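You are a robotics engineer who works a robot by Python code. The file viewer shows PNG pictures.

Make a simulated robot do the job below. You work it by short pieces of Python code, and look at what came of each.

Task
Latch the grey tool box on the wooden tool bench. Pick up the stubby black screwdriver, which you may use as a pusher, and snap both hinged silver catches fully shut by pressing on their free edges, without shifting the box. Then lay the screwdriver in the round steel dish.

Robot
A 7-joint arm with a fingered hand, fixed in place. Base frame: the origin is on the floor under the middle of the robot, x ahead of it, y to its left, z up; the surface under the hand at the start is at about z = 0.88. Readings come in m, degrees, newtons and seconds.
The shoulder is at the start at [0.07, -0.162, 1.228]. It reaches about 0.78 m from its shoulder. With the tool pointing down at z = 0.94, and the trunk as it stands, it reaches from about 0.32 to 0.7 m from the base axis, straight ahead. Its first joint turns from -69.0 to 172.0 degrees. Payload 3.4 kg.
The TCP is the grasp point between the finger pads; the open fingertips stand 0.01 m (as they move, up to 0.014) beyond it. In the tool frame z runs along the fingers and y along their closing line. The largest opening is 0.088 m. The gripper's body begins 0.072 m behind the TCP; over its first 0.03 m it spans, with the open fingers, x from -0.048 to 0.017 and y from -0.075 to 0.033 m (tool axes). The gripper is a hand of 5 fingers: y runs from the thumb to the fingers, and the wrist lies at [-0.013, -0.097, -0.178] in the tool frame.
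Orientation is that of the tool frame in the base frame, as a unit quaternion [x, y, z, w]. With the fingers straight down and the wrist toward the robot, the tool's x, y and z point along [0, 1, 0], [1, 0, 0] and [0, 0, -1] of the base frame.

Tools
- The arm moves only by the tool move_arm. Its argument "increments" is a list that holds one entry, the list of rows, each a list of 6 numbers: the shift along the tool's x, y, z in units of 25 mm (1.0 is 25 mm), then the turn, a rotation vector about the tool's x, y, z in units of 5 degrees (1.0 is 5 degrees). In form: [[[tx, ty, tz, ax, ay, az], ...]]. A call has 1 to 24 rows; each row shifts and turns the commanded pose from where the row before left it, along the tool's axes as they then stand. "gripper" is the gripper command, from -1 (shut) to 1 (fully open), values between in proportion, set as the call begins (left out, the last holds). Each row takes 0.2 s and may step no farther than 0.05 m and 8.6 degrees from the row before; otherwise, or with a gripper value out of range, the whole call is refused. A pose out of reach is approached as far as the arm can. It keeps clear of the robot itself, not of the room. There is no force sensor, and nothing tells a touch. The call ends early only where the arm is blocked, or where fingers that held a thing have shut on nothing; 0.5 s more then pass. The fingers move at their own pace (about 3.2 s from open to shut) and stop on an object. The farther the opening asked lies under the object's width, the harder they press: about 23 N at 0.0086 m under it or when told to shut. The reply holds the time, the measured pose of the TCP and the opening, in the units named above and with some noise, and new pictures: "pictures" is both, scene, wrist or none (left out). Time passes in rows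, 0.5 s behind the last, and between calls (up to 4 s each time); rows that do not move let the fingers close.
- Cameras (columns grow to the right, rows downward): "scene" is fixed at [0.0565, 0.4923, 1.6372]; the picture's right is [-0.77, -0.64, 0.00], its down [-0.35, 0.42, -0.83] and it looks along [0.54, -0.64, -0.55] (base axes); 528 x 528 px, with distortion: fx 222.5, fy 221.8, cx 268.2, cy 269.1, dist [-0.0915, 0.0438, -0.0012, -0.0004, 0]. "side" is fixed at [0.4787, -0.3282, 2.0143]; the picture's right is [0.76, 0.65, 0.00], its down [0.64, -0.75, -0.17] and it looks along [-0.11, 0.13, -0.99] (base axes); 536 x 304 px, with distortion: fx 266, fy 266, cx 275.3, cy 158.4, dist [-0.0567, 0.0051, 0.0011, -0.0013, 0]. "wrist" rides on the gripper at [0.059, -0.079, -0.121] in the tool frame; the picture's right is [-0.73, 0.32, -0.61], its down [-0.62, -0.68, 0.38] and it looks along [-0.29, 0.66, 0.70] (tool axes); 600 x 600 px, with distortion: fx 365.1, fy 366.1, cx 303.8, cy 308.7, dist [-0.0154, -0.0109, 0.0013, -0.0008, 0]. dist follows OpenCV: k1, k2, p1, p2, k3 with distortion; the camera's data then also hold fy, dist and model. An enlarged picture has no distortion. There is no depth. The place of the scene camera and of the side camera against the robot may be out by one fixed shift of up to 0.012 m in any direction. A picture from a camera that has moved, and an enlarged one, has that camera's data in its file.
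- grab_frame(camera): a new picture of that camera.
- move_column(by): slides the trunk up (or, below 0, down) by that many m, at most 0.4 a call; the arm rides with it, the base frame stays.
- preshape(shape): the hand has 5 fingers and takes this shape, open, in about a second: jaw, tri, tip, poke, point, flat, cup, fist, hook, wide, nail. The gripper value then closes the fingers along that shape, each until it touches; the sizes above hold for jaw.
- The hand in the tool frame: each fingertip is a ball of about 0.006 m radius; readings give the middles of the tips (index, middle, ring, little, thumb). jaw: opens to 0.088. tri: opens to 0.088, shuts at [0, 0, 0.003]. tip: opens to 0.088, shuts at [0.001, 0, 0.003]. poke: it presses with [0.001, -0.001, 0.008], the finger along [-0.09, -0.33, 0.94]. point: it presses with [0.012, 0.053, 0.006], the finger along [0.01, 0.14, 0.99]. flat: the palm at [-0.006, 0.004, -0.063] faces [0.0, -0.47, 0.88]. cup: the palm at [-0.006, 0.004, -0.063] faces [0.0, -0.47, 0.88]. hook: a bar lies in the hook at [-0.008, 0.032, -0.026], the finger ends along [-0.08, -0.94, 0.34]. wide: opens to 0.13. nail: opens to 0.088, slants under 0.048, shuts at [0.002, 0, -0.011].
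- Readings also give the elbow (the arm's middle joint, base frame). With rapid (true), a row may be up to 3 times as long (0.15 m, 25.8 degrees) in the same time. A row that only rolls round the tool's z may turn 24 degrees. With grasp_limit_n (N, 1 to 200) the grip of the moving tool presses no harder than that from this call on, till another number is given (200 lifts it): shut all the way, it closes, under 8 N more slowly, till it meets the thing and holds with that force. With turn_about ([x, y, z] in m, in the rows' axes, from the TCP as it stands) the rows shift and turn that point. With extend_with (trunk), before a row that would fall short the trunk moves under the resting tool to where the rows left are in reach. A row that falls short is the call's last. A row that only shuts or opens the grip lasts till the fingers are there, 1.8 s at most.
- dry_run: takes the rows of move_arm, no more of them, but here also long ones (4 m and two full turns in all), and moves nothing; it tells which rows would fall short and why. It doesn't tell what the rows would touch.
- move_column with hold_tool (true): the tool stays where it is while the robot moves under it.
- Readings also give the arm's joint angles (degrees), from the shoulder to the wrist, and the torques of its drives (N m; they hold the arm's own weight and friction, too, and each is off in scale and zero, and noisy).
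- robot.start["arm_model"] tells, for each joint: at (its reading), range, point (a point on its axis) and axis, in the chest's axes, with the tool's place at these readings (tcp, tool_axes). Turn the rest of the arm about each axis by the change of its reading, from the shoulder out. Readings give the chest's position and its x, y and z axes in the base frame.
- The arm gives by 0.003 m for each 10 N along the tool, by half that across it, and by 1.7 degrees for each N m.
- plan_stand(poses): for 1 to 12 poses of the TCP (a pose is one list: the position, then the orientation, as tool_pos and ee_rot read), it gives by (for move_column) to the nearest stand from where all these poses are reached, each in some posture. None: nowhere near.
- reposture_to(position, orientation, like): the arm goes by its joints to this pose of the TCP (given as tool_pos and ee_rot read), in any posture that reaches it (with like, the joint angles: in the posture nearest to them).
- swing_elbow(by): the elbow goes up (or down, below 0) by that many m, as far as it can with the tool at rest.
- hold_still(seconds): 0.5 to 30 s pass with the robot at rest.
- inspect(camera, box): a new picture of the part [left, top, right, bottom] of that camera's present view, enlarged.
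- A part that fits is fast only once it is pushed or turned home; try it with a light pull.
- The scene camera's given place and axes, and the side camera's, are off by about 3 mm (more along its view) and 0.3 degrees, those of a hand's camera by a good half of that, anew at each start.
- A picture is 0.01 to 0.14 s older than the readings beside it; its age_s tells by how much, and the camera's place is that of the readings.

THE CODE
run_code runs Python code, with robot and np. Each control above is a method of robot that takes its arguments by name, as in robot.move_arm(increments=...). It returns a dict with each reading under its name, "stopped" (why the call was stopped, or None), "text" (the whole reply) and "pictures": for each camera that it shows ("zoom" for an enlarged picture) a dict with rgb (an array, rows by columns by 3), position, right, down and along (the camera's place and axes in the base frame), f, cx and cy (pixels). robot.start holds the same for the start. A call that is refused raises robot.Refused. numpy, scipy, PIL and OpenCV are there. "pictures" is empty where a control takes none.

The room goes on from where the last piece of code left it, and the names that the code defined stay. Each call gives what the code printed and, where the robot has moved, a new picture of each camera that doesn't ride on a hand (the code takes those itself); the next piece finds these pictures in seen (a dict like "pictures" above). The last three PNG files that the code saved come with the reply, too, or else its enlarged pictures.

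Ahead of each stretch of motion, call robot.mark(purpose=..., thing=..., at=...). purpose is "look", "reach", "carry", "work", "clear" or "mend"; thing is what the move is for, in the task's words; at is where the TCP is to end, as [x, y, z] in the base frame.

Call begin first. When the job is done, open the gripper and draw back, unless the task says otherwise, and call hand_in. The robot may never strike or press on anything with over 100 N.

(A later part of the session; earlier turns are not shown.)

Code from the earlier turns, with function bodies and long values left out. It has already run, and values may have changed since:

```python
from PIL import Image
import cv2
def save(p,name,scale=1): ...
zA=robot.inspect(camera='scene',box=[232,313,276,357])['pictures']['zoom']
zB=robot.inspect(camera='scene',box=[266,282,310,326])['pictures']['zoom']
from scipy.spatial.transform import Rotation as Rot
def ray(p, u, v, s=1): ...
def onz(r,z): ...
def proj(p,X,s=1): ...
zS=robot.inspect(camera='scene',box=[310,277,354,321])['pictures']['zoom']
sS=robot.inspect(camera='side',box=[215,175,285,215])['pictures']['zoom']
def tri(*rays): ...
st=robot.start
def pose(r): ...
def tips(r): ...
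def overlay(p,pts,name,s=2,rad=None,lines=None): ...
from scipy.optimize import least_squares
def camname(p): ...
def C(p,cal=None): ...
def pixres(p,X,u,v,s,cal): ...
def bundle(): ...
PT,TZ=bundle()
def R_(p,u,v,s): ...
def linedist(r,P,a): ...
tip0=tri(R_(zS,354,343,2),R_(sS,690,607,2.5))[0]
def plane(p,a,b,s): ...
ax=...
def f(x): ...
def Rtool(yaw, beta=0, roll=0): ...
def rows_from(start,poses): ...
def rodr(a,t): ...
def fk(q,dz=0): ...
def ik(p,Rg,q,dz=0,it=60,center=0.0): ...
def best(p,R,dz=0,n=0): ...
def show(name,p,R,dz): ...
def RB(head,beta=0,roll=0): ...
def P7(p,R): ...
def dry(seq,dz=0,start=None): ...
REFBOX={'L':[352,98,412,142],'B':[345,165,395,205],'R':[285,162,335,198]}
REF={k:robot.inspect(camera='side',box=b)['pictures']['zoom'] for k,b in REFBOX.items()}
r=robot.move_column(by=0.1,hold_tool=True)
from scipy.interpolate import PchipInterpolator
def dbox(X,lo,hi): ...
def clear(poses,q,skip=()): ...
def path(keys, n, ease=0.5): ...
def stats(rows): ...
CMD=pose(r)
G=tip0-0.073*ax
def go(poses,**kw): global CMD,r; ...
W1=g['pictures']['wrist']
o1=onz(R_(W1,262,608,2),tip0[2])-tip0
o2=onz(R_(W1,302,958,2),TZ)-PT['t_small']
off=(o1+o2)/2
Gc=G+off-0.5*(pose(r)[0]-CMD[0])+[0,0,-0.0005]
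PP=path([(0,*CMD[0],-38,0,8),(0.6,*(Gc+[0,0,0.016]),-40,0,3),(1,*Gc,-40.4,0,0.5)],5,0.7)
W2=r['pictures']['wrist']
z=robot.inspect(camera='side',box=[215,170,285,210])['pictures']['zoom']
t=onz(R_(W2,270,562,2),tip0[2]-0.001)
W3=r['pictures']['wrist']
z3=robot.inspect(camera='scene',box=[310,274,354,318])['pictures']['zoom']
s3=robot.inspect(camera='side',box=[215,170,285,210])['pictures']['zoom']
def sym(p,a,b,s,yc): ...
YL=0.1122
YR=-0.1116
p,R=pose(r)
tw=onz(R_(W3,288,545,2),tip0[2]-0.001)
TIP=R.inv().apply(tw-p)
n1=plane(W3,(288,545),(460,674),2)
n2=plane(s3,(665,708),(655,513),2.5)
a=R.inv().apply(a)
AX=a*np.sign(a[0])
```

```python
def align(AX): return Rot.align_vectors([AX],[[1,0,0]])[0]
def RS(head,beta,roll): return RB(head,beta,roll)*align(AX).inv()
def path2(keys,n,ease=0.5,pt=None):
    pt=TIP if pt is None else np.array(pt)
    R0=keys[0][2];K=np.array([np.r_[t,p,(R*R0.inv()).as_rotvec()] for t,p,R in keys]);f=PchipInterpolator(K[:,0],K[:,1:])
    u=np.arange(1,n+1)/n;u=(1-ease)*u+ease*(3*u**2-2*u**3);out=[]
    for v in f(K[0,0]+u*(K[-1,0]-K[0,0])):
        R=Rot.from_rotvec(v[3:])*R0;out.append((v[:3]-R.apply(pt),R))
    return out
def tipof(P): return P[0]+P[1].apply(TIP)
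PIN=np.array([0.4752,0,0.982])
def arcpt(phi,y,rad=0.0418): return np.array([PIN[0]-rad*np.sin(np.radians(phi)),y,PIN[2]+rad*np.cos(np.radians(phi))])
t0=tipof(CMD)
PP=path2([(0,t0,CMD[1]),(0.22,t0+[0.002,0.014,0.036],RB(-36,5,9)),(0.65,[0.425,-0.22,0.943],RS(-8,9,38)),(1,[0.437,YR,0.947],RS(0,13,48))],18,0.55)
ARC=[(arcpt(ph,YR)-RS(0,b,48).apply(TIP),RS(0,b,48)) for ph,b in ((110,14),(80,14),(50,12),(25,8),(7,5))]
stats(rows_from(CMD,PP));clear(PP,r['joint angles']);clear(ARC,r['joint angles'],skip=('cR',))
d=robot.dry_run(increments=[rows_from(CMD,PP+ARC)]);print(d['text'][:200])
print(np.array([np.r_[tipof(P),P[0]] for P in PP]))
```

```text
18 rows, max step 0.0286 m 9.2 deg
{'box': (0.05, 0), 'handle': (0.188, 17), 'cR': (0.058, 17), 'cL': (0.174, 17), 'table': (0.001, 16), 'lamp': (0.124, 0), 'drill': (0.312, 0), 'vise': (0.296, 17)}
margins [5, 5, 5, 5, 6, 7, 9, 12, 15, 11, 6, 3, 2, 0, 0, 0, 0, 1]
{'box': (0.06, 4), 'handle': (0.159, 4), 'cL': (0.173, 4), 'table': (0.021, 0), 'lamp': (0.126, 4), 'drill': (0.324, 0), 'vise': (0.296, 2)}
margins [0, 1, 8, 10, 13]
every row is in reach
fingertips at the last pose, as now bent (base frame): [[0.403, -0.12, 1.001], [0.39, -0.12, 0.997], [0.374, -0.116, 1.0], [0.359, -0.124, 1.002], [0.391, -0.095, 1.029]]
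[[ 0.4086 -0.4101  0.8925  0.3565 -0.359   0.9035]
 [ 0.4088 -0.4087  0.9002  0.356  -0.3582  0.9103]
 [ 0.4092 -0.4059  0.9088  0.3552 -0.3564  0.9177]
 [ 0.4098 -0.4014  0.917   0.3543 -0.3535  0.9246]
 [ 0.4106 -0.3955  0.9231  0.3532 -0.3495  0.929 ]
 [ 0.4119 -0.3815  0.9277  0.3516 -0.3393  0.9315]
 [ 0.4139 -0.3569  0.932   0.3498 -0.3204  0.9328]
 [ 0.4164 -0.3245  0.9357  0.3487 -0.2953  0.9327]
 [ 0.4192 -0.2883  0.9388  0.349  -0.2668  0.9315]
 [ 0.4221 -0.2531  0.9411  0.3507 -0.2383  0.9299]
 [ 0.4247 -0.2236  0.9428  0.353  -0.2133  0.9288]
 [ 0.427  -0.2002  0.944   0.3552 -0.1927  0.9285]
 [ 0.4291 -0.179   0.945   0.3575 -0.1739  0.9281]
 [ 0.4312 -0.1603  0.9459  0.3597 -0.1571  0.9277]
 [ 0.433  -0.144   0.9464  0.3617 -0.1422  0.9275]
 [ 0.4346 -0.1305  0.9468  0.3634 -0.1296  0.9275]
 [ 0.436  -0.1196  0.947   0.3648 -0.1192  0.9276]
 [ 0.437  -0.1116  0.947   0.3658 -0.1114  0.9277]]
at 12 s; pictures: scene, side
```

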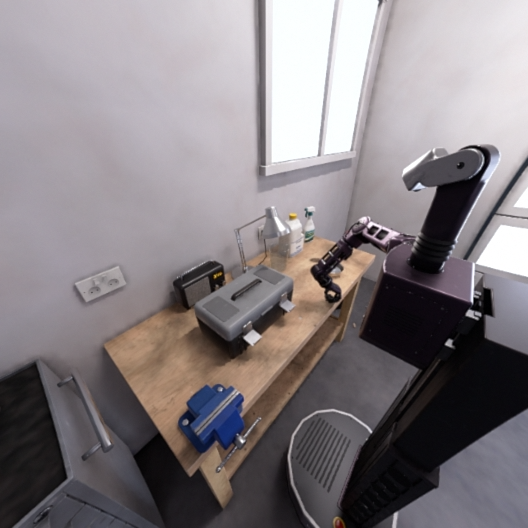

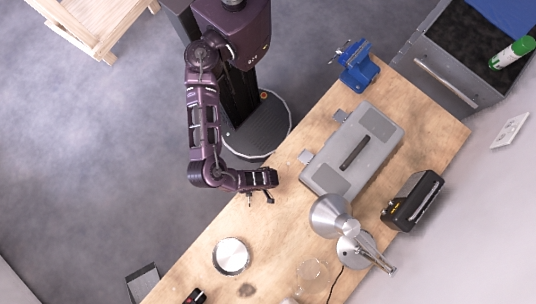

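```python
HAND=[([0.005,0.019,0.003],0.008),([-0.023,0.012,0.001],0.008),([-0.036,0.012,-0.01],0.008),([-0.038,0.028,-0.02],0.009),([-0.024,0.032,-0.012],0.009),([0,-0.022,0.002],0.008),([0,-0.035,-0.03],0.012),([0,-0.04,-0.07],0.018),
      ([0.008,0.04,-0.04],0.011),([-0.038,0.036,-0.04],0.011),([0.005,0.02,-0.08],0.016),([-0.035,0.02,-0.08],0.016),([-0.014,-0.02,-0.1],0.036),([-0.013,-0.06,-0.135],0.045),([-0.013,-0.097,-0.178],0.055),([0.062,-0.087,-0.13],0.025),([-0.005,0,0],0.02)]
for b in (0,4,8):
  for ro in (35,45,55):
    R=RS(0,b,ro)
    for y in (YR,YL):
        p=np.array([0.437,y,0.947])-R.apply(TIP);show('b%d r%d y%.1f low %.3f'%(b,ro,y,min((p+R.apply(c))[2]-rr for c,rr in HAND)-TZ),p,R,0.1)
```

```text
b0 r35 y-0.1 low 0.040 0.1 [  80.   44. -125.  128. -138.   67.   11.] err 0.000 margin 14 [ 0.3  -0.36  1.27]
b0 r35 y0.1 low 0.040 0.1 [  85.   -4. -126.  105. -117.   65.   32.] err 0.000 margin 16 [ 0.37 -0.12  1.29]
b0 r45 y-0.1 low 0.035 0.1 [  68.   54. -112.  127. -139.   60.    1.] err 0.000 margin 17 [ 0.25 -0.4   1.24]
b0 r45 y0.1 low 0.035 0.1 [  81.    4. -123.  109. -128.   61.   34.] err 0.000 margin 20 [ 0.37 -0.16  1.26]
b0 r55 y-0.1 low 0.030 0.1 [  55.   61.  -98.  125. -136.   50.  -10.] err 0.000 margin 19 [ 0.21 -0.42  1.22]
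b0 r55 y0.1 low 0.030 0.1 [  73.   13. -117.  112. -139.   58.   31.] err 0.000 margin 23 [ 0.36 -0.21  1.23]
b4 r35 y-0.1 low 0.034 0.1 [  77.   45. -125.  129. -145.   69.   14.] err 0.000 margin 12 [ 0.3  -0.36  1.26]
b4 r35 y0.1 low 0.034 0.1 [  84.   -6. -128.  106. -122.   67.   37.] err 0.000 margin 14 [ 0.37 -0.11  1.28]
b4 r45 y-0.1 low 0.028 0.1 [  62.   55. -108.  128. -147.   61.    2.] err 0.000 margin 16 [ 0.24 -0.4   1.23]
b4 r45 y0.1 low 0.028 0.1 [  80.    3. -125.  110. -135.   63.   38.] err 0.000 margin 18 [ 0.37 -0.16  1.26]
b4 r55 y-0.1 low 0.023 0.1 [  46.   61.  -90.  125. -143.   50.  -11.] err 0.000 margin 19 [ 0.2  -0.42  1.21]
b4 r55 y0.1 low 0.023 0.1 [  71.   13. -119.  113. -146.   60.   34.] err 0.000 margin 18 [ 0.36 -0.21  1.22]
b8 r35 y-0.1 low 0.027 0.1 [  73.   45. -124.  129. -152.   71.   17.] err 0.000 margin 10 [ 0.29 -0.36  1.24]
b8 r35 y0.1 low 0.027 0.1 [  83.   -7. -130.  106. -127.   69.   41.] err 0.000 margin 12 [ 0.37 -0.1   1.27]
b8 r45 y-0.1 low 0.022 0.1 [  55.   56. -102.  128. -154.   63.    2.] err 0.000 margin 10 [ 0.23 -0.4   1.21]
b8 r45 y0.1 low 0.022 0.1 [  79.    2. -127.  110. -140.   66.   42.] err 0.000 margin 15 [ 0.37 -0.15  1.25]
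b8 r55 y-0.1 low 0.017 0.1 [  35.   61.  -79.  125. -149.   51.  -13.] err 0.000 margin 15 [ 0.17 -0.42  1.19]
b8 r55 y0.1 low 0.017 0.1 [  70.   12. -120.  113. -152.   63.   36.] err 0.000 margin 12 [ 0.35 -0.2   1.21]
at 12 s; pictures: none, as the robot has not moved
```

```python
PP=path2([(0,t0,CMD[1]),(0.2,t0+[0.002,0.016,0.034],RB(-36,3,8)),(0.65,[0.425,-0.225,0.943],RS(-13,1,31)),(1,[0.437,YR,0.947],RS(0,4,42))],18,0.55)
ARC=[(arcpt(ph,YR)-RS(0,b,42).apply(TIP),RS(0,b,42)) for ph,b in ((110,6),(80,10),(50,10),(25,8),(7,5))]
stats(rows_from(CMD,PP));clear(PP,r['joint angles'])
d=robot.dry_run(increments=[rows_from(CMD,PP+ARC)]);print(d['text'][:100]);assert 'would fall short' not in d
robot.mark(purpose='carry',thing='stubby black screwdriver, to the right silver catch',at=[float(v) for v in PP[-1][0]])
go(PP,pictures='wrist')
def zoomat(cam,X,h):
    p=st['pictures'][cam] if cam!='wrist' else robot.grab_frame(camera='wrist')['pictures']['wrist']
    u,v=proj(C(p),X)[0];H,W=p['rgb'].shape[:2];hv=h*H/W
    return robot.inspect(camera=cam,box=[int(max(0,u-h)),int(max(0,v-hv)),int(min(W,u+h)),int(min(H,v+hv))])['pictures']['zoom']
def look(X,hs=(22,30,150),pts=None):
    global Z,S,W
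    Z=zoomat('scene',X,hs[0]);S=zoomat('side',X,hs[1]);W=zoomat('wrist',X,hs[2])
    P=[tipof(pose(r))]+(pts or [])
    overlay(C(Z),np.array(P),'o1.png',2);overlay(C(S),np.array(P),'o2.png',2.5);overlay(C(W),np.array(P),'o3.png',2)
look([0.43,YR,0.965],pts=[PT[k] for k in ('Rfl','Rfr','Rhl','Rhr','Rkl','Rkr')])
```

```text
18 rows, max step 0.0268 m 6.4 deg
{'box': (0.05, 0), 'handle': (0.162, 17), 'cR': (0.048, 17), 'cL': (0.181, 17), 'table': (0.003, 0), 'lamp': (0.124, 0), 'drill': (0.316, 0), 'vise': (0.306, 17)}
margins [5, 5, 5, 5, 6, 6, 7, 9, 10, 11, 12, 13, 14, 14, 15, 15, 15, 16]
every row is in reach
fingertips at the last pose, as now bent (base frame): [[0.403, -0.122, 1.002]
time_s: 15.6
tool_pos: [0.3607, -0.1124, 0.9395]
ee_rot: [0.924, 0.029, 0.137, -0.356]
gripper_width: 0.0208
shape: jaw
fingertips: [[0.0054, 0.0186, 0.0035], [-0.0106, 0.018, 0.0042], [-0.0228, 0.0105, 0.0008], [-0.0358, 0.0113, -0.01], [0.0001, -0.0217, 0.0018]]
joint angles: [72.7, 50.6, -120.9, 128.8, -147.9, 61.8, 10.4]
joint torques: [7.3, 1.59, 4.1, 0.92, -0.31, 0.03, -0.08]
elbow: [0.2692, -0.3857, 1.2512]
joints allow a turn about the tool's z of: [250.0, -10.0]
trunk travel left (down, up): [-0.815, 0.125]
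chest position: [0.0008, -0.0026, 1.329]
chest axes: [[1.0, 0.0, -0.0007], [0.0, 1.0, 0.0016], [0.0007, -0.0016, 1.0]]
stopped None err mm [-2.9551 -0.7024  0.4076] deg [0.0135 0.0858 0.2345]
at 16 s; pictures: scene, side, o1.png, o2.png, o3.png
```

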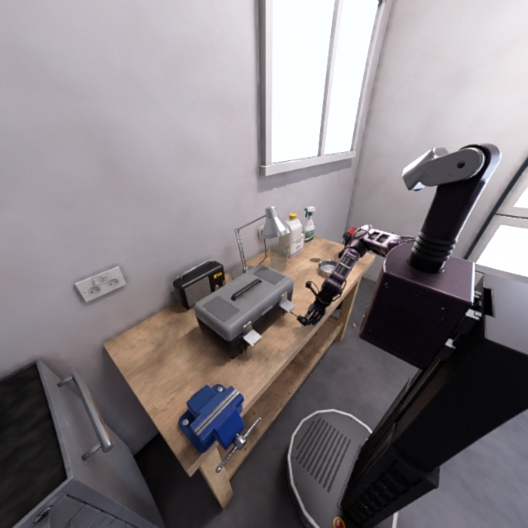

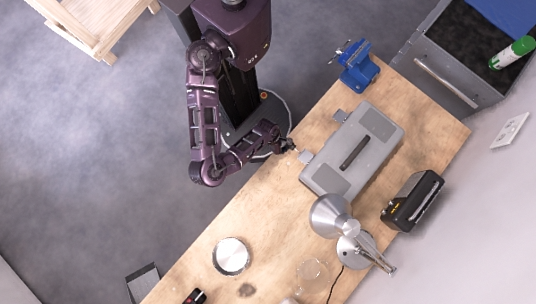

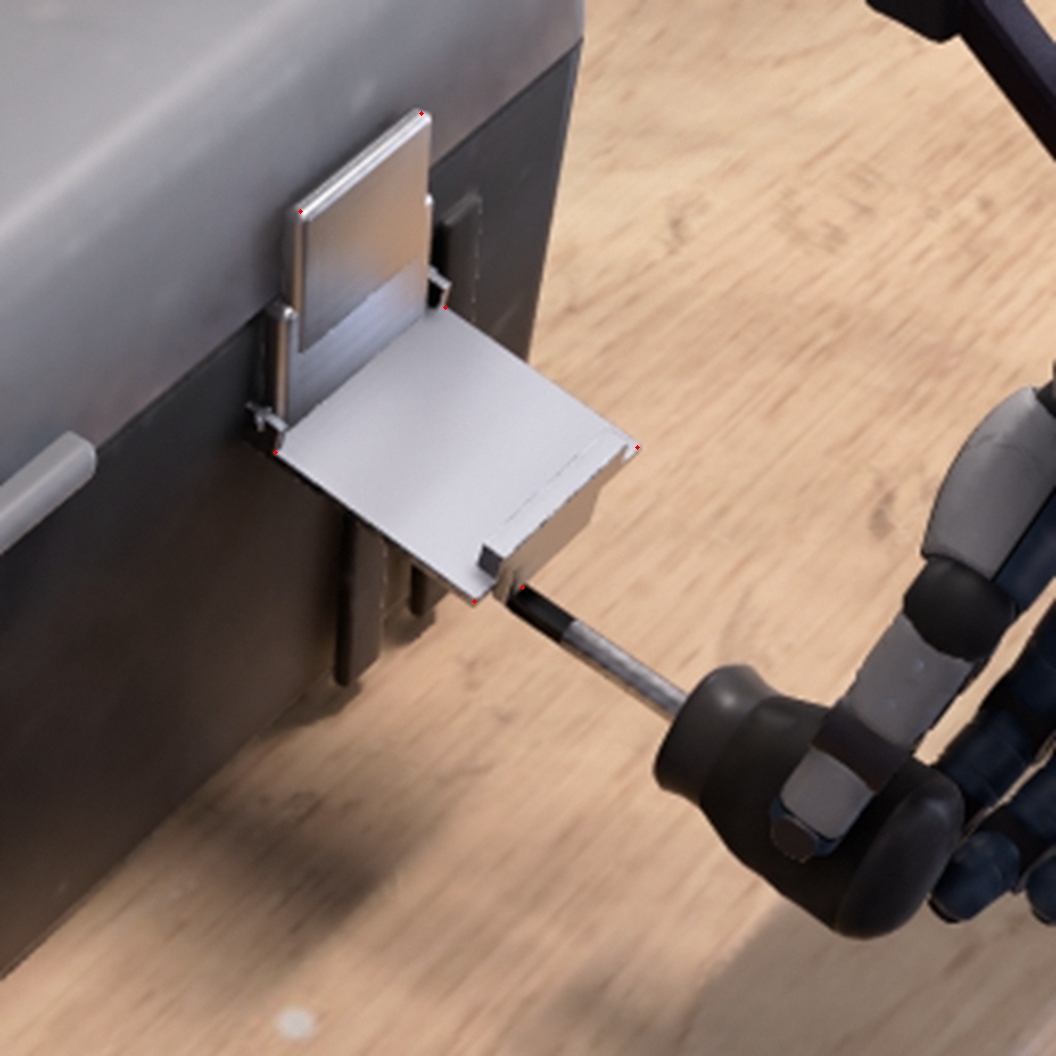

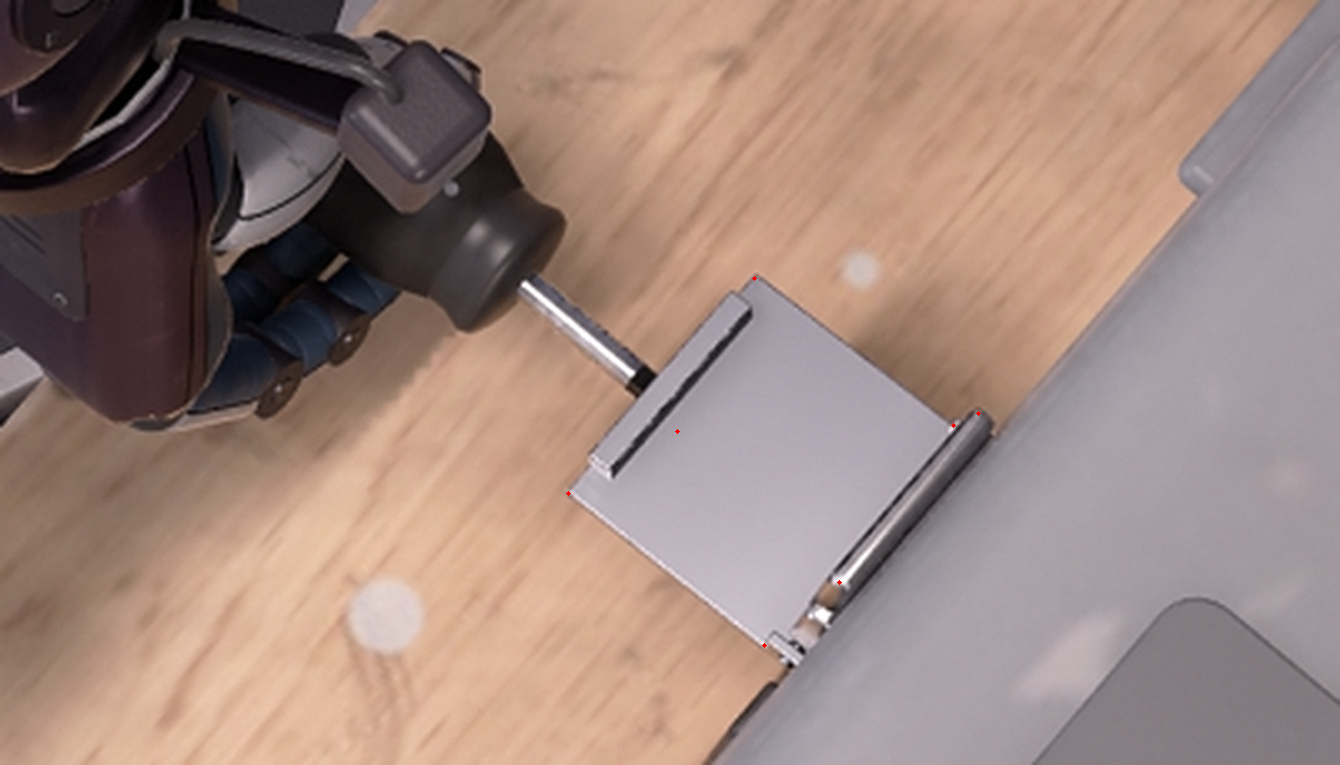

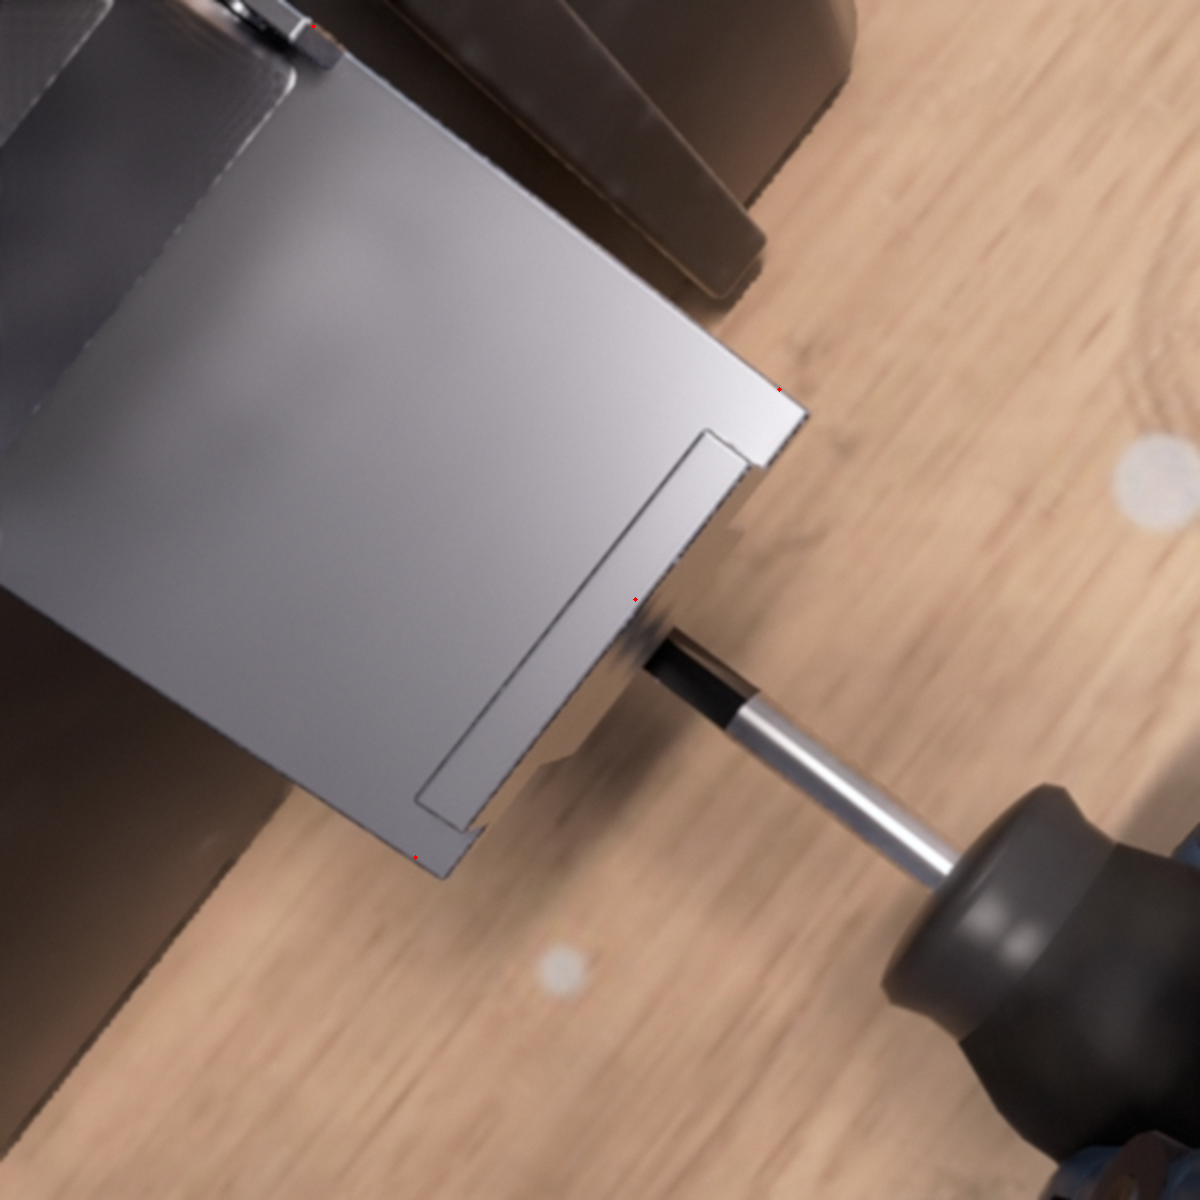

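```python
bs0=tri(R_(zS,379,373,2),R_(sS,680,537,2.5))[0];print('black len',np.dot(tip0-bs0,ax))
def sd(zb,zr,sb,sr):
    b,e=tri(R_(Z,*zb,2),R_(S,*sb,2.5))
    a=np.cross(plane(Z,zb,zr,2),plane(S,sb,sr,2.5));a/=np.linalg.norm(a);a*=np.sign(a[0])
    t=b+0.0153*a;print('b',b,e,'axis',a,'tip',t,'minus cmd',t-tipof(CMD),'minus meas',t-tipof(pose(r)));return t,a
t,a=sd((567,631),(677,704),(632,377),(526,287))
t,a=sd((567,631),(897,853),(632,377),(526,287))
print(CMD[1].apply(AX))
def dirtool(W,u,v,s=2):
    o,d=R_(W,u,v,s);p,R=pose(r);return R.inv().apply(o-p),R.inv().apply(d)
o,d=dirtool(W,743,710);print('b in tool (wrist ray at same z)',o+d*((TIP-0.0153*AX)[2]-o[2])/d[2],TIP-0.0153*AX)
```

```text
black len 0.015449048711636746
b [ 0.4216 -0.1093  0.9462] [0.4, 0.4] axis [ 0.9962 -0.022   0.0839] tip [ 0.4368 -0.1097  0.9475] minus cmd [-0.0002  0.0019  0.0005] minus meas [0.0027 0.0023 0.0002]
b [ 0.4216 -0.1093  0.9462] [0.4, 0.4] axis [ 0.9955 -0.0236  0.0915] tip [ 0.4368 -0.1097  0.9476] minus cmd [-0.0002  0.0019  0.0006] minus meas [0.0027 0.0023 0.0003]
[0.9976 0.     0.0698]
b in tool (wrist ray at same z) [0.0576 0.0013 0.0089] [0.0576 0.0041 0.0089]
at 16 s; pictures: none, as the robot has not moved
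```

```python
TIP=np.array([0.0728,0.0030,0.0118]);AX=np.array([0.98,0.072,0.186]);AX/=np.linalg.norm(AX)
OFF=t-tipof(CMD);print(OFF)
RAD=0.041
def arckeys(y,off,end=28):
    return [(0.22,arcpt(108,y,RAD)-off,RS(0,6,42)),(0.42,arcpt(88,y,RAD)-off,RS(0,8,42)),(0.62,arcpt(68,y,RAD)-off,RS(0,9,42)),(0.82,arcpt(47,y,RAD)-off,RS(0,9,42)),(1,arcpt(end,y,RAD)-off,RS(0,9,42))]
PP=path2([(0,tipof(CMD),CMD[1])]+arckeys(YR,OFF),14,0.5)
stats(rows_from(CMD,PP));clear(PP,r['joint angles'],skip=('cR',))
d=robot.dry_run(increments=[rows_from(CMD,PP)]);assert 'would fall short' not in d
robot.mark(purpose='work',thing='right silver catch',at=[float(v) for v in PP[-1][0]])
go(PP)
look([0.455,YR,1.015],pts=[PT[k] for k in ('Rkl','Rkr')])
```

```text
[ 0.     -0.0001 -0.0012]
14 rows, max step 0.0063 m 0.9 deg
{'box': (0.077, 13), 'handle': (0.163, 0), 'cL': (0.179, 13), 'table': (0.035, 0), 'lamp': (0.15, 13), 'drill': (0.329, 5), 'vise': (0.306, 0)}
margins [15, 14, 13, 12, 11, 9, 9, 8, 7, 7, 8, 8, 8, 9]
time_s: 18.8
tool_pos: [0.3794, -0.112, 1.0051]
ee_rot: [0.918, 0.028, 0.171, -0.356]
gripper_width: 0.0211
shape: jaw
fingertips: [[0.0054, 0.0186, 0.0035], [-0.0098, 0.018, 0.0028], [-0.0231, 0.0113, 0.0012], [-0.0358, 0.0113, -0.01], [-0.0016, -0.0215, 0.0031]]
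joint angles: [81.5, 53.8, -117.6, 136.3, -141.2, 67.2, 9.8]
joint torques: [8.37, 0.69, 5.09, -0.45, -0.62, 0.01, -0.09]
elbow: [0.2681, -0.3959, 1.2865]
joints allow a turn about the tool's z of: [240.0, -20.0]
trunk travel left (down, up): [-0.815, 0.125]
chest position: [0.0004, -0.0028, 1.3285]
chest axes: [[1.0, 0.0, -0.0004], [0.0, 1.0, 0.0018], [0.0004, -0.0018, 1.0]]
stopped None err mm [-4.183  -0.099   0.1694] deg [0.0642 0.1976 0.0574]
at 19 s; pictures: scene, side, o1.png, o2.png, o3.png
```

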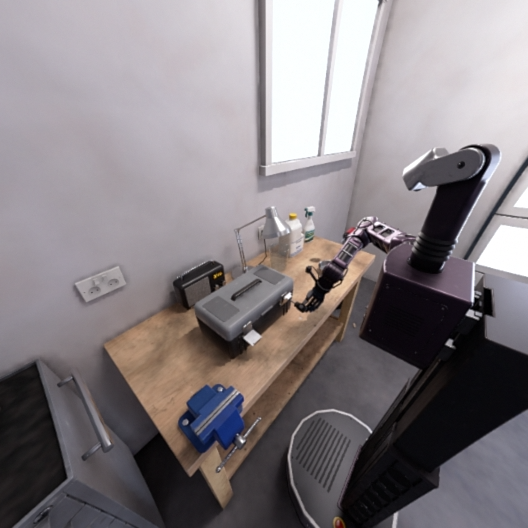

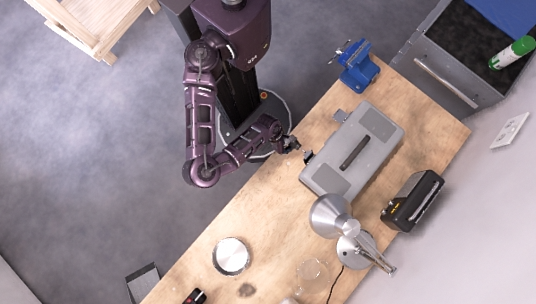

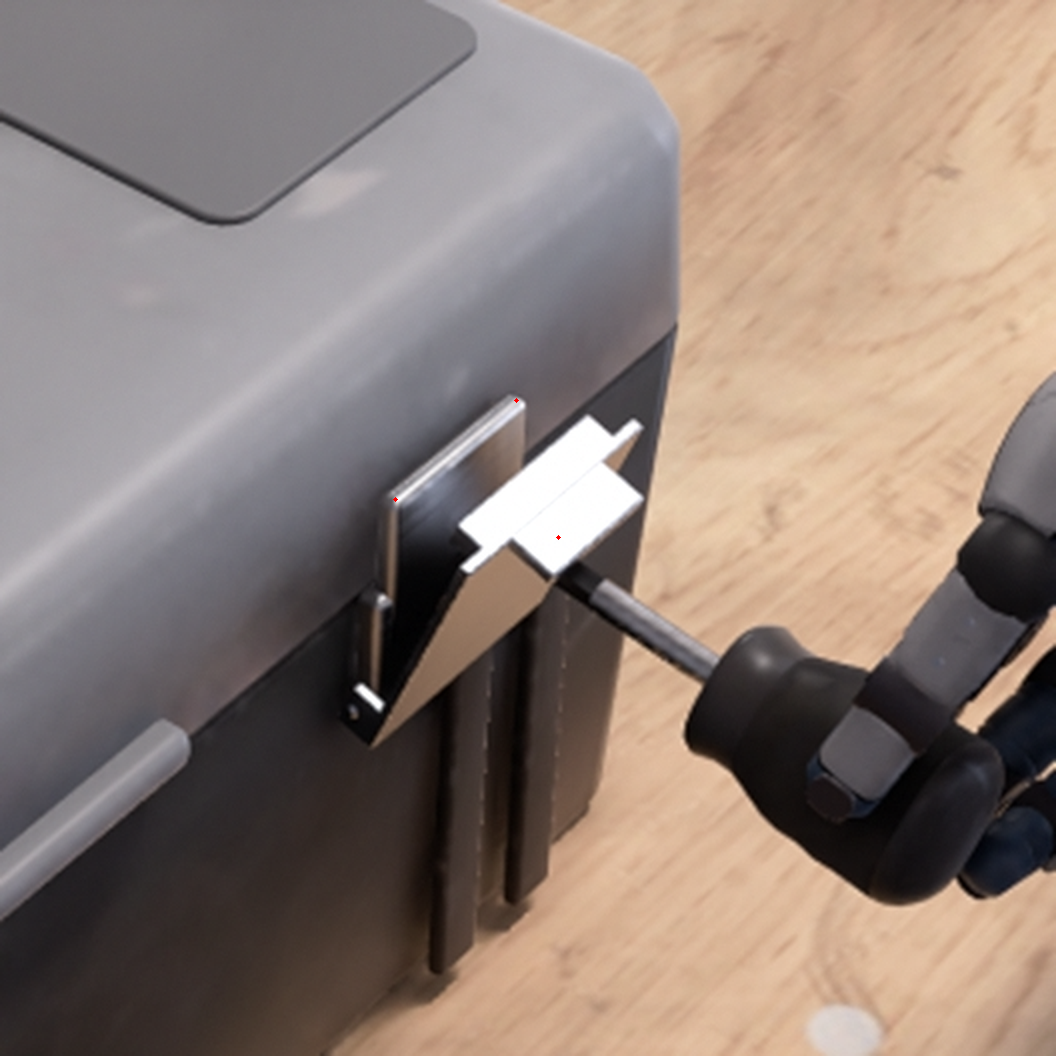

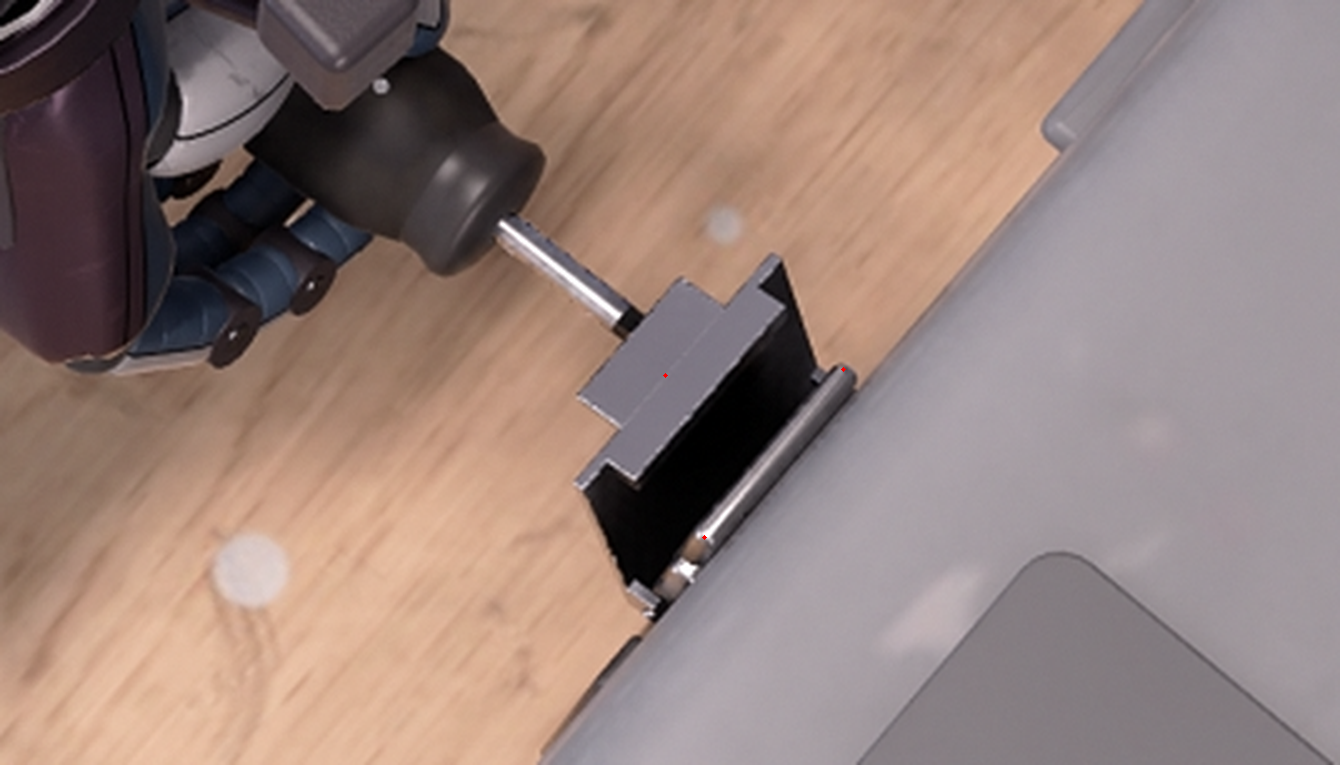

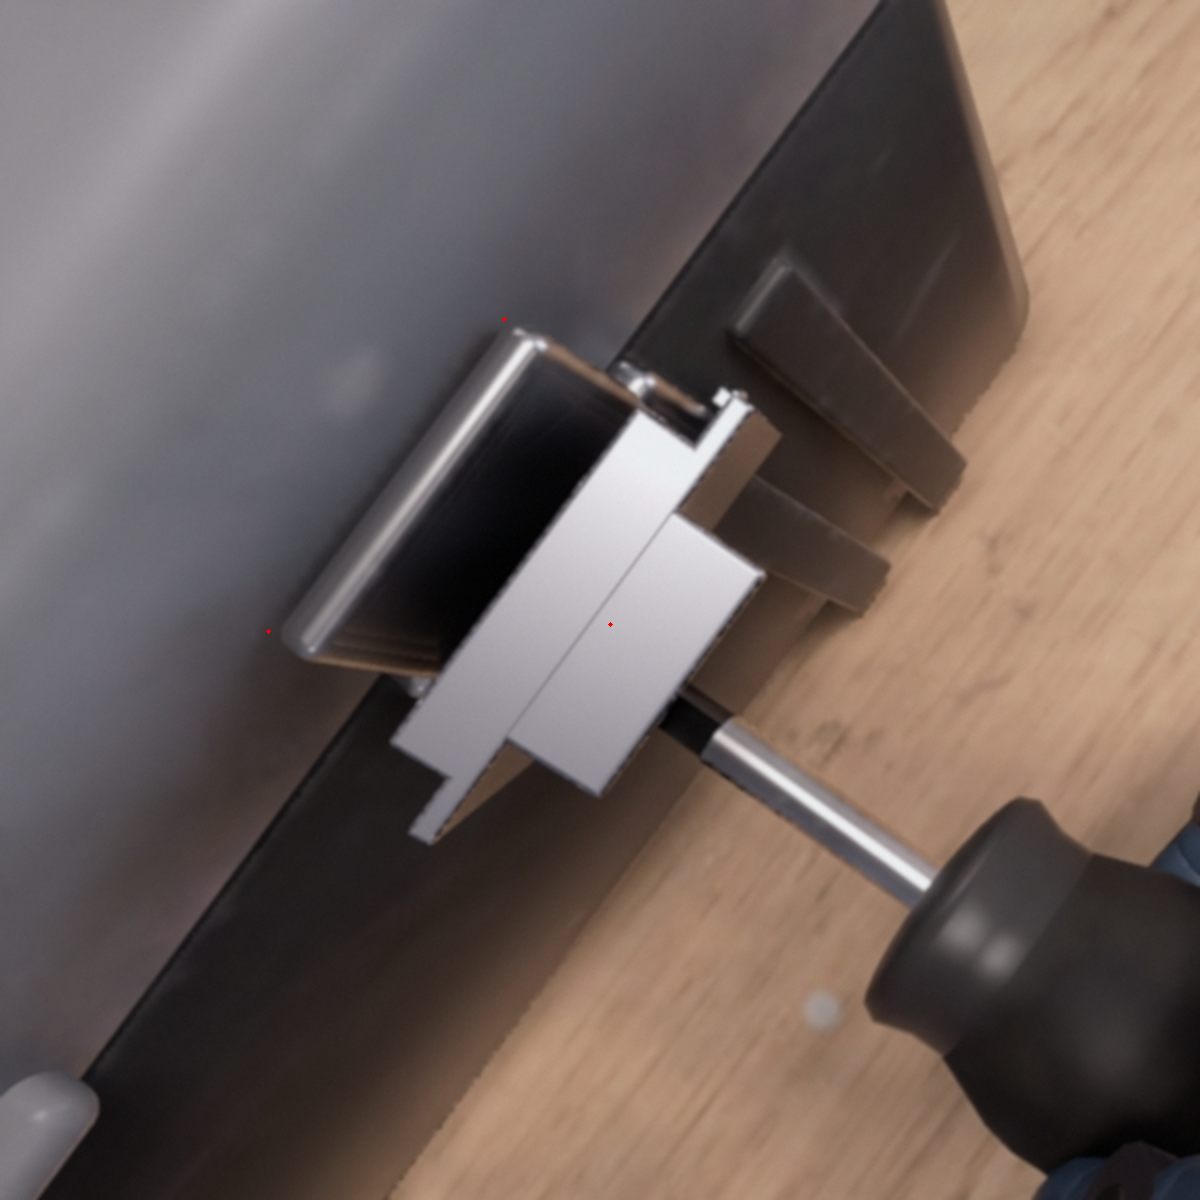

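```python
t,a=sd((597,592),(710,668),(620,318),(506,224))
def ang(X,al=0.0497,of=0.0040): 
    d=X-PIN;return np.degrees(np.arctan2(-d[0],d[2])-np.arctan2(of,al)),np.hypot(d[0],d[2])
for nm,a_,b_ in (('inner L',(463,567),(780,259)),('outer L',(469,573),(773,253)),('inner R',(636,420),(583,490)),('outer R',(642,427),(575,484)),('tab L',(553,574),(682,277)),('tab R',(643,497),(578,398)),('lip L',(459,525),(783,306))):
    X,e=tri(R_(Z,*a_,2),R_(S,*b_,2.5));print(nm,X,e,ang(X))
def shift():
    out={}
    for k,b in REFBOX.items():
        n=robot.inspect(camera='side',box=b)['pictures']['zoom'];out[k]=n
    return out
N=shift()
Image.fromarray(np.vstack([np.hstack([REF[k]['rgb'],N[k]['rgb']]) for k in REF])).save('o1.png')
def tm(ref,new,box,m=14):
    g=lambda p:cv2.GaussianBlur(cv2.cvtColor(p['rgb'],cv2.COLOR_RGB2GRAY).astype(np.float32),(0,0),1)
    hp=lambda a:a-cv2.GaussianBlur(a,(0,0),5)
    A,B=hp(g(ref)),hp(g(new));l,t_,r_,b=box
    c=cv2.matchTemplate(B[t_-m:b+m,l-m:r_+m],A[t_:b,l:r_],cv2.TM_CCOEFF_NORMED);_,v,_,(x,y)=cv2.minMaxLoc(c)
    sub=lambda a,b,c_:0.5*(a-c_)/(a-2*b+c_)
    dx=x-m+(sub(*c[y,x-1:x+2]) if 0<x<2*m else 0);dy=y-m+(sub(*c[y-1:y+2,x]) if 0<y<2*m else 0)
    return (1000*0.97/ref['f']*(dx*ref['right']+dy*ref['down']))[:2].round(2),round(v,2)
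print('right pad corner mm',tm(REF['R'],N['R'],(255,95,330,180)))
```

```text
b [ 0.4399 -0.1079  1.0156] [0.5, 0.5] axis [ 0.9916 -0.0204  0.128 ] tip [ 0.4551 -0.1082  1.0175] minus cmd [-0.0008  0.0033 -0.0019] minus meas [ 0.0033  0.0033 -0.0018]
inner L [ 0.454  -0.0854  1.0286] [0.1, 0.1] (np.float64(19.867429995024352), np.float64(0.05118403779912389))
outer L [ 0.4525 -0.0853  1.0282] [0.0, 0.0] (np.float64(21.598709937048515), np.float64(0.051449915794165114))
inner R [ 0.4542 -0.1378  1.0282] [0.2, 0.2] (np.float64(19.82058775845346), np.float64(0.05079359943064423))
outer R [ 0.4526 -0.1377  1.0275] [0.0, 0.0] (np.float64(21.797098838164892), np.float64(0.05081246441140116))
tab L [ 0.4434 -0.0978  1.0247] [0.0, 0.0] (np.float64(32.11116546619807), np.float64(0.053272021865877435))
tab R [ 0.4434 -0.1254  1.0242] [0.0, 0.0] (np.float64(32.36985224393647), np.float64(0.052808159756769835))
lip L [ 0.4597 -0.0919  1.0307] [0.0, 0.0] (np.float64(13.079523452669921), np.float64(0.0511428716393479))
right pad corner mm (array([-0.  , -0.01]), 0.99)
at 19 s; pictures: o1.png
```

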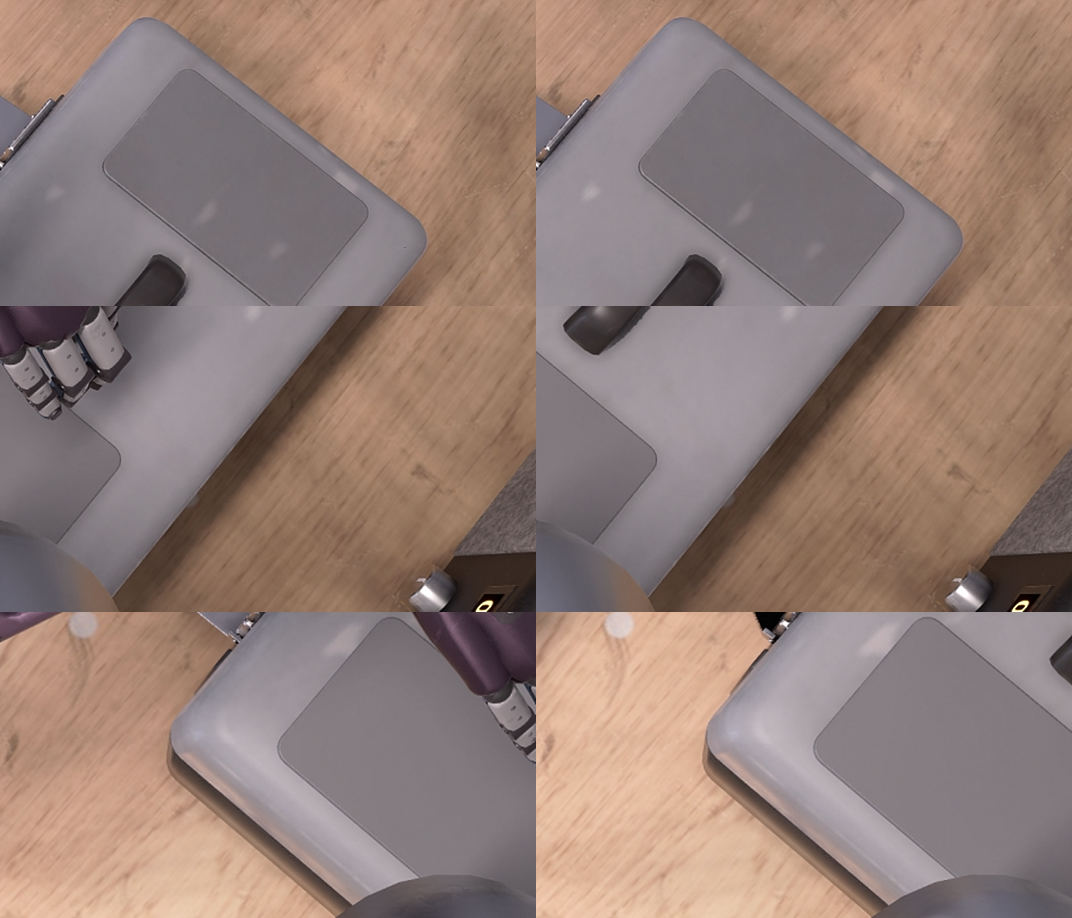

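```python
PIN=np.array([0.4760,0,0.9824])
c0=tipof(CMD)
PP=path2([(0,c0,CMD[1]),(0.5,c0+[0.007,0,0.0036],RS(0,8.5,42)),(1,c0+[0.0144,0,0.0056],RS(0,8,42))],6,0.5)
d=robot.dry_run(increments=[rows_from(CMD,PP)]);assert 'would fall short' not in d
robot.mark(purpose='work',thing='right silver catch',at=[float(v) for v in PP[-1][0]])
go(PP)
N=shift();print('right pad corner mm',tm(REF['R'],N['R'],(255,95,330,180)),'left',tm(REF['L'],N['L'],(150,50,230,110)))
look([0.455,YR,1.015],pts=[PT[k] for k in ('Rkl','Rkr')])
```

```text
time_s: 20.3
tool_pos: [0.3942, -0.1113, 1.0134]
ee_rot: [0.919, 0.026, 0.165, -0.358]
gripper_width: 0.0211
shape: jaw
fingertips: [[0.0054, 0.0186, 0.0035], [-0.0098, 0.018, 0.0028], [-0.0221, 0.0112, 0.0001], [-0.0358, 0.0113, -0.01], [-0.0016, -0.0215, 0.0031]]
joint angles: [83.6, 53.5, -116.5, 133.9, -136.4, 65.7, 6.7]
joint torques: [9.15, 1.54, 5.3, -0.97, -0.65, -0.06, -0.05]
elbow: [0.271, -0.395, 1.2902]
joints allow a turn about the tool's z of: [240.0, -20.0]
trunk travel left (down, up): [-0.815, 0.125]
chest position: [0.0005, -0.0021, 1.3285]
chest axes: [[1.0, 0.0, -0.0001], [0.0, 1.0, 0.0018], [0.0001, -0.0018, 1.0]]
stopped None err mm [-3.5407  0.601   1.6042] deg [ 0.2551 -0.0637  0.1255]
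right pad corner mm (array([ 0.  , -0.01]), 0.99) left (array([-0.01,  0.02]), 0.99)
at 20 s; pictures: scene, side, o1.png, o2.png, o3.png
```

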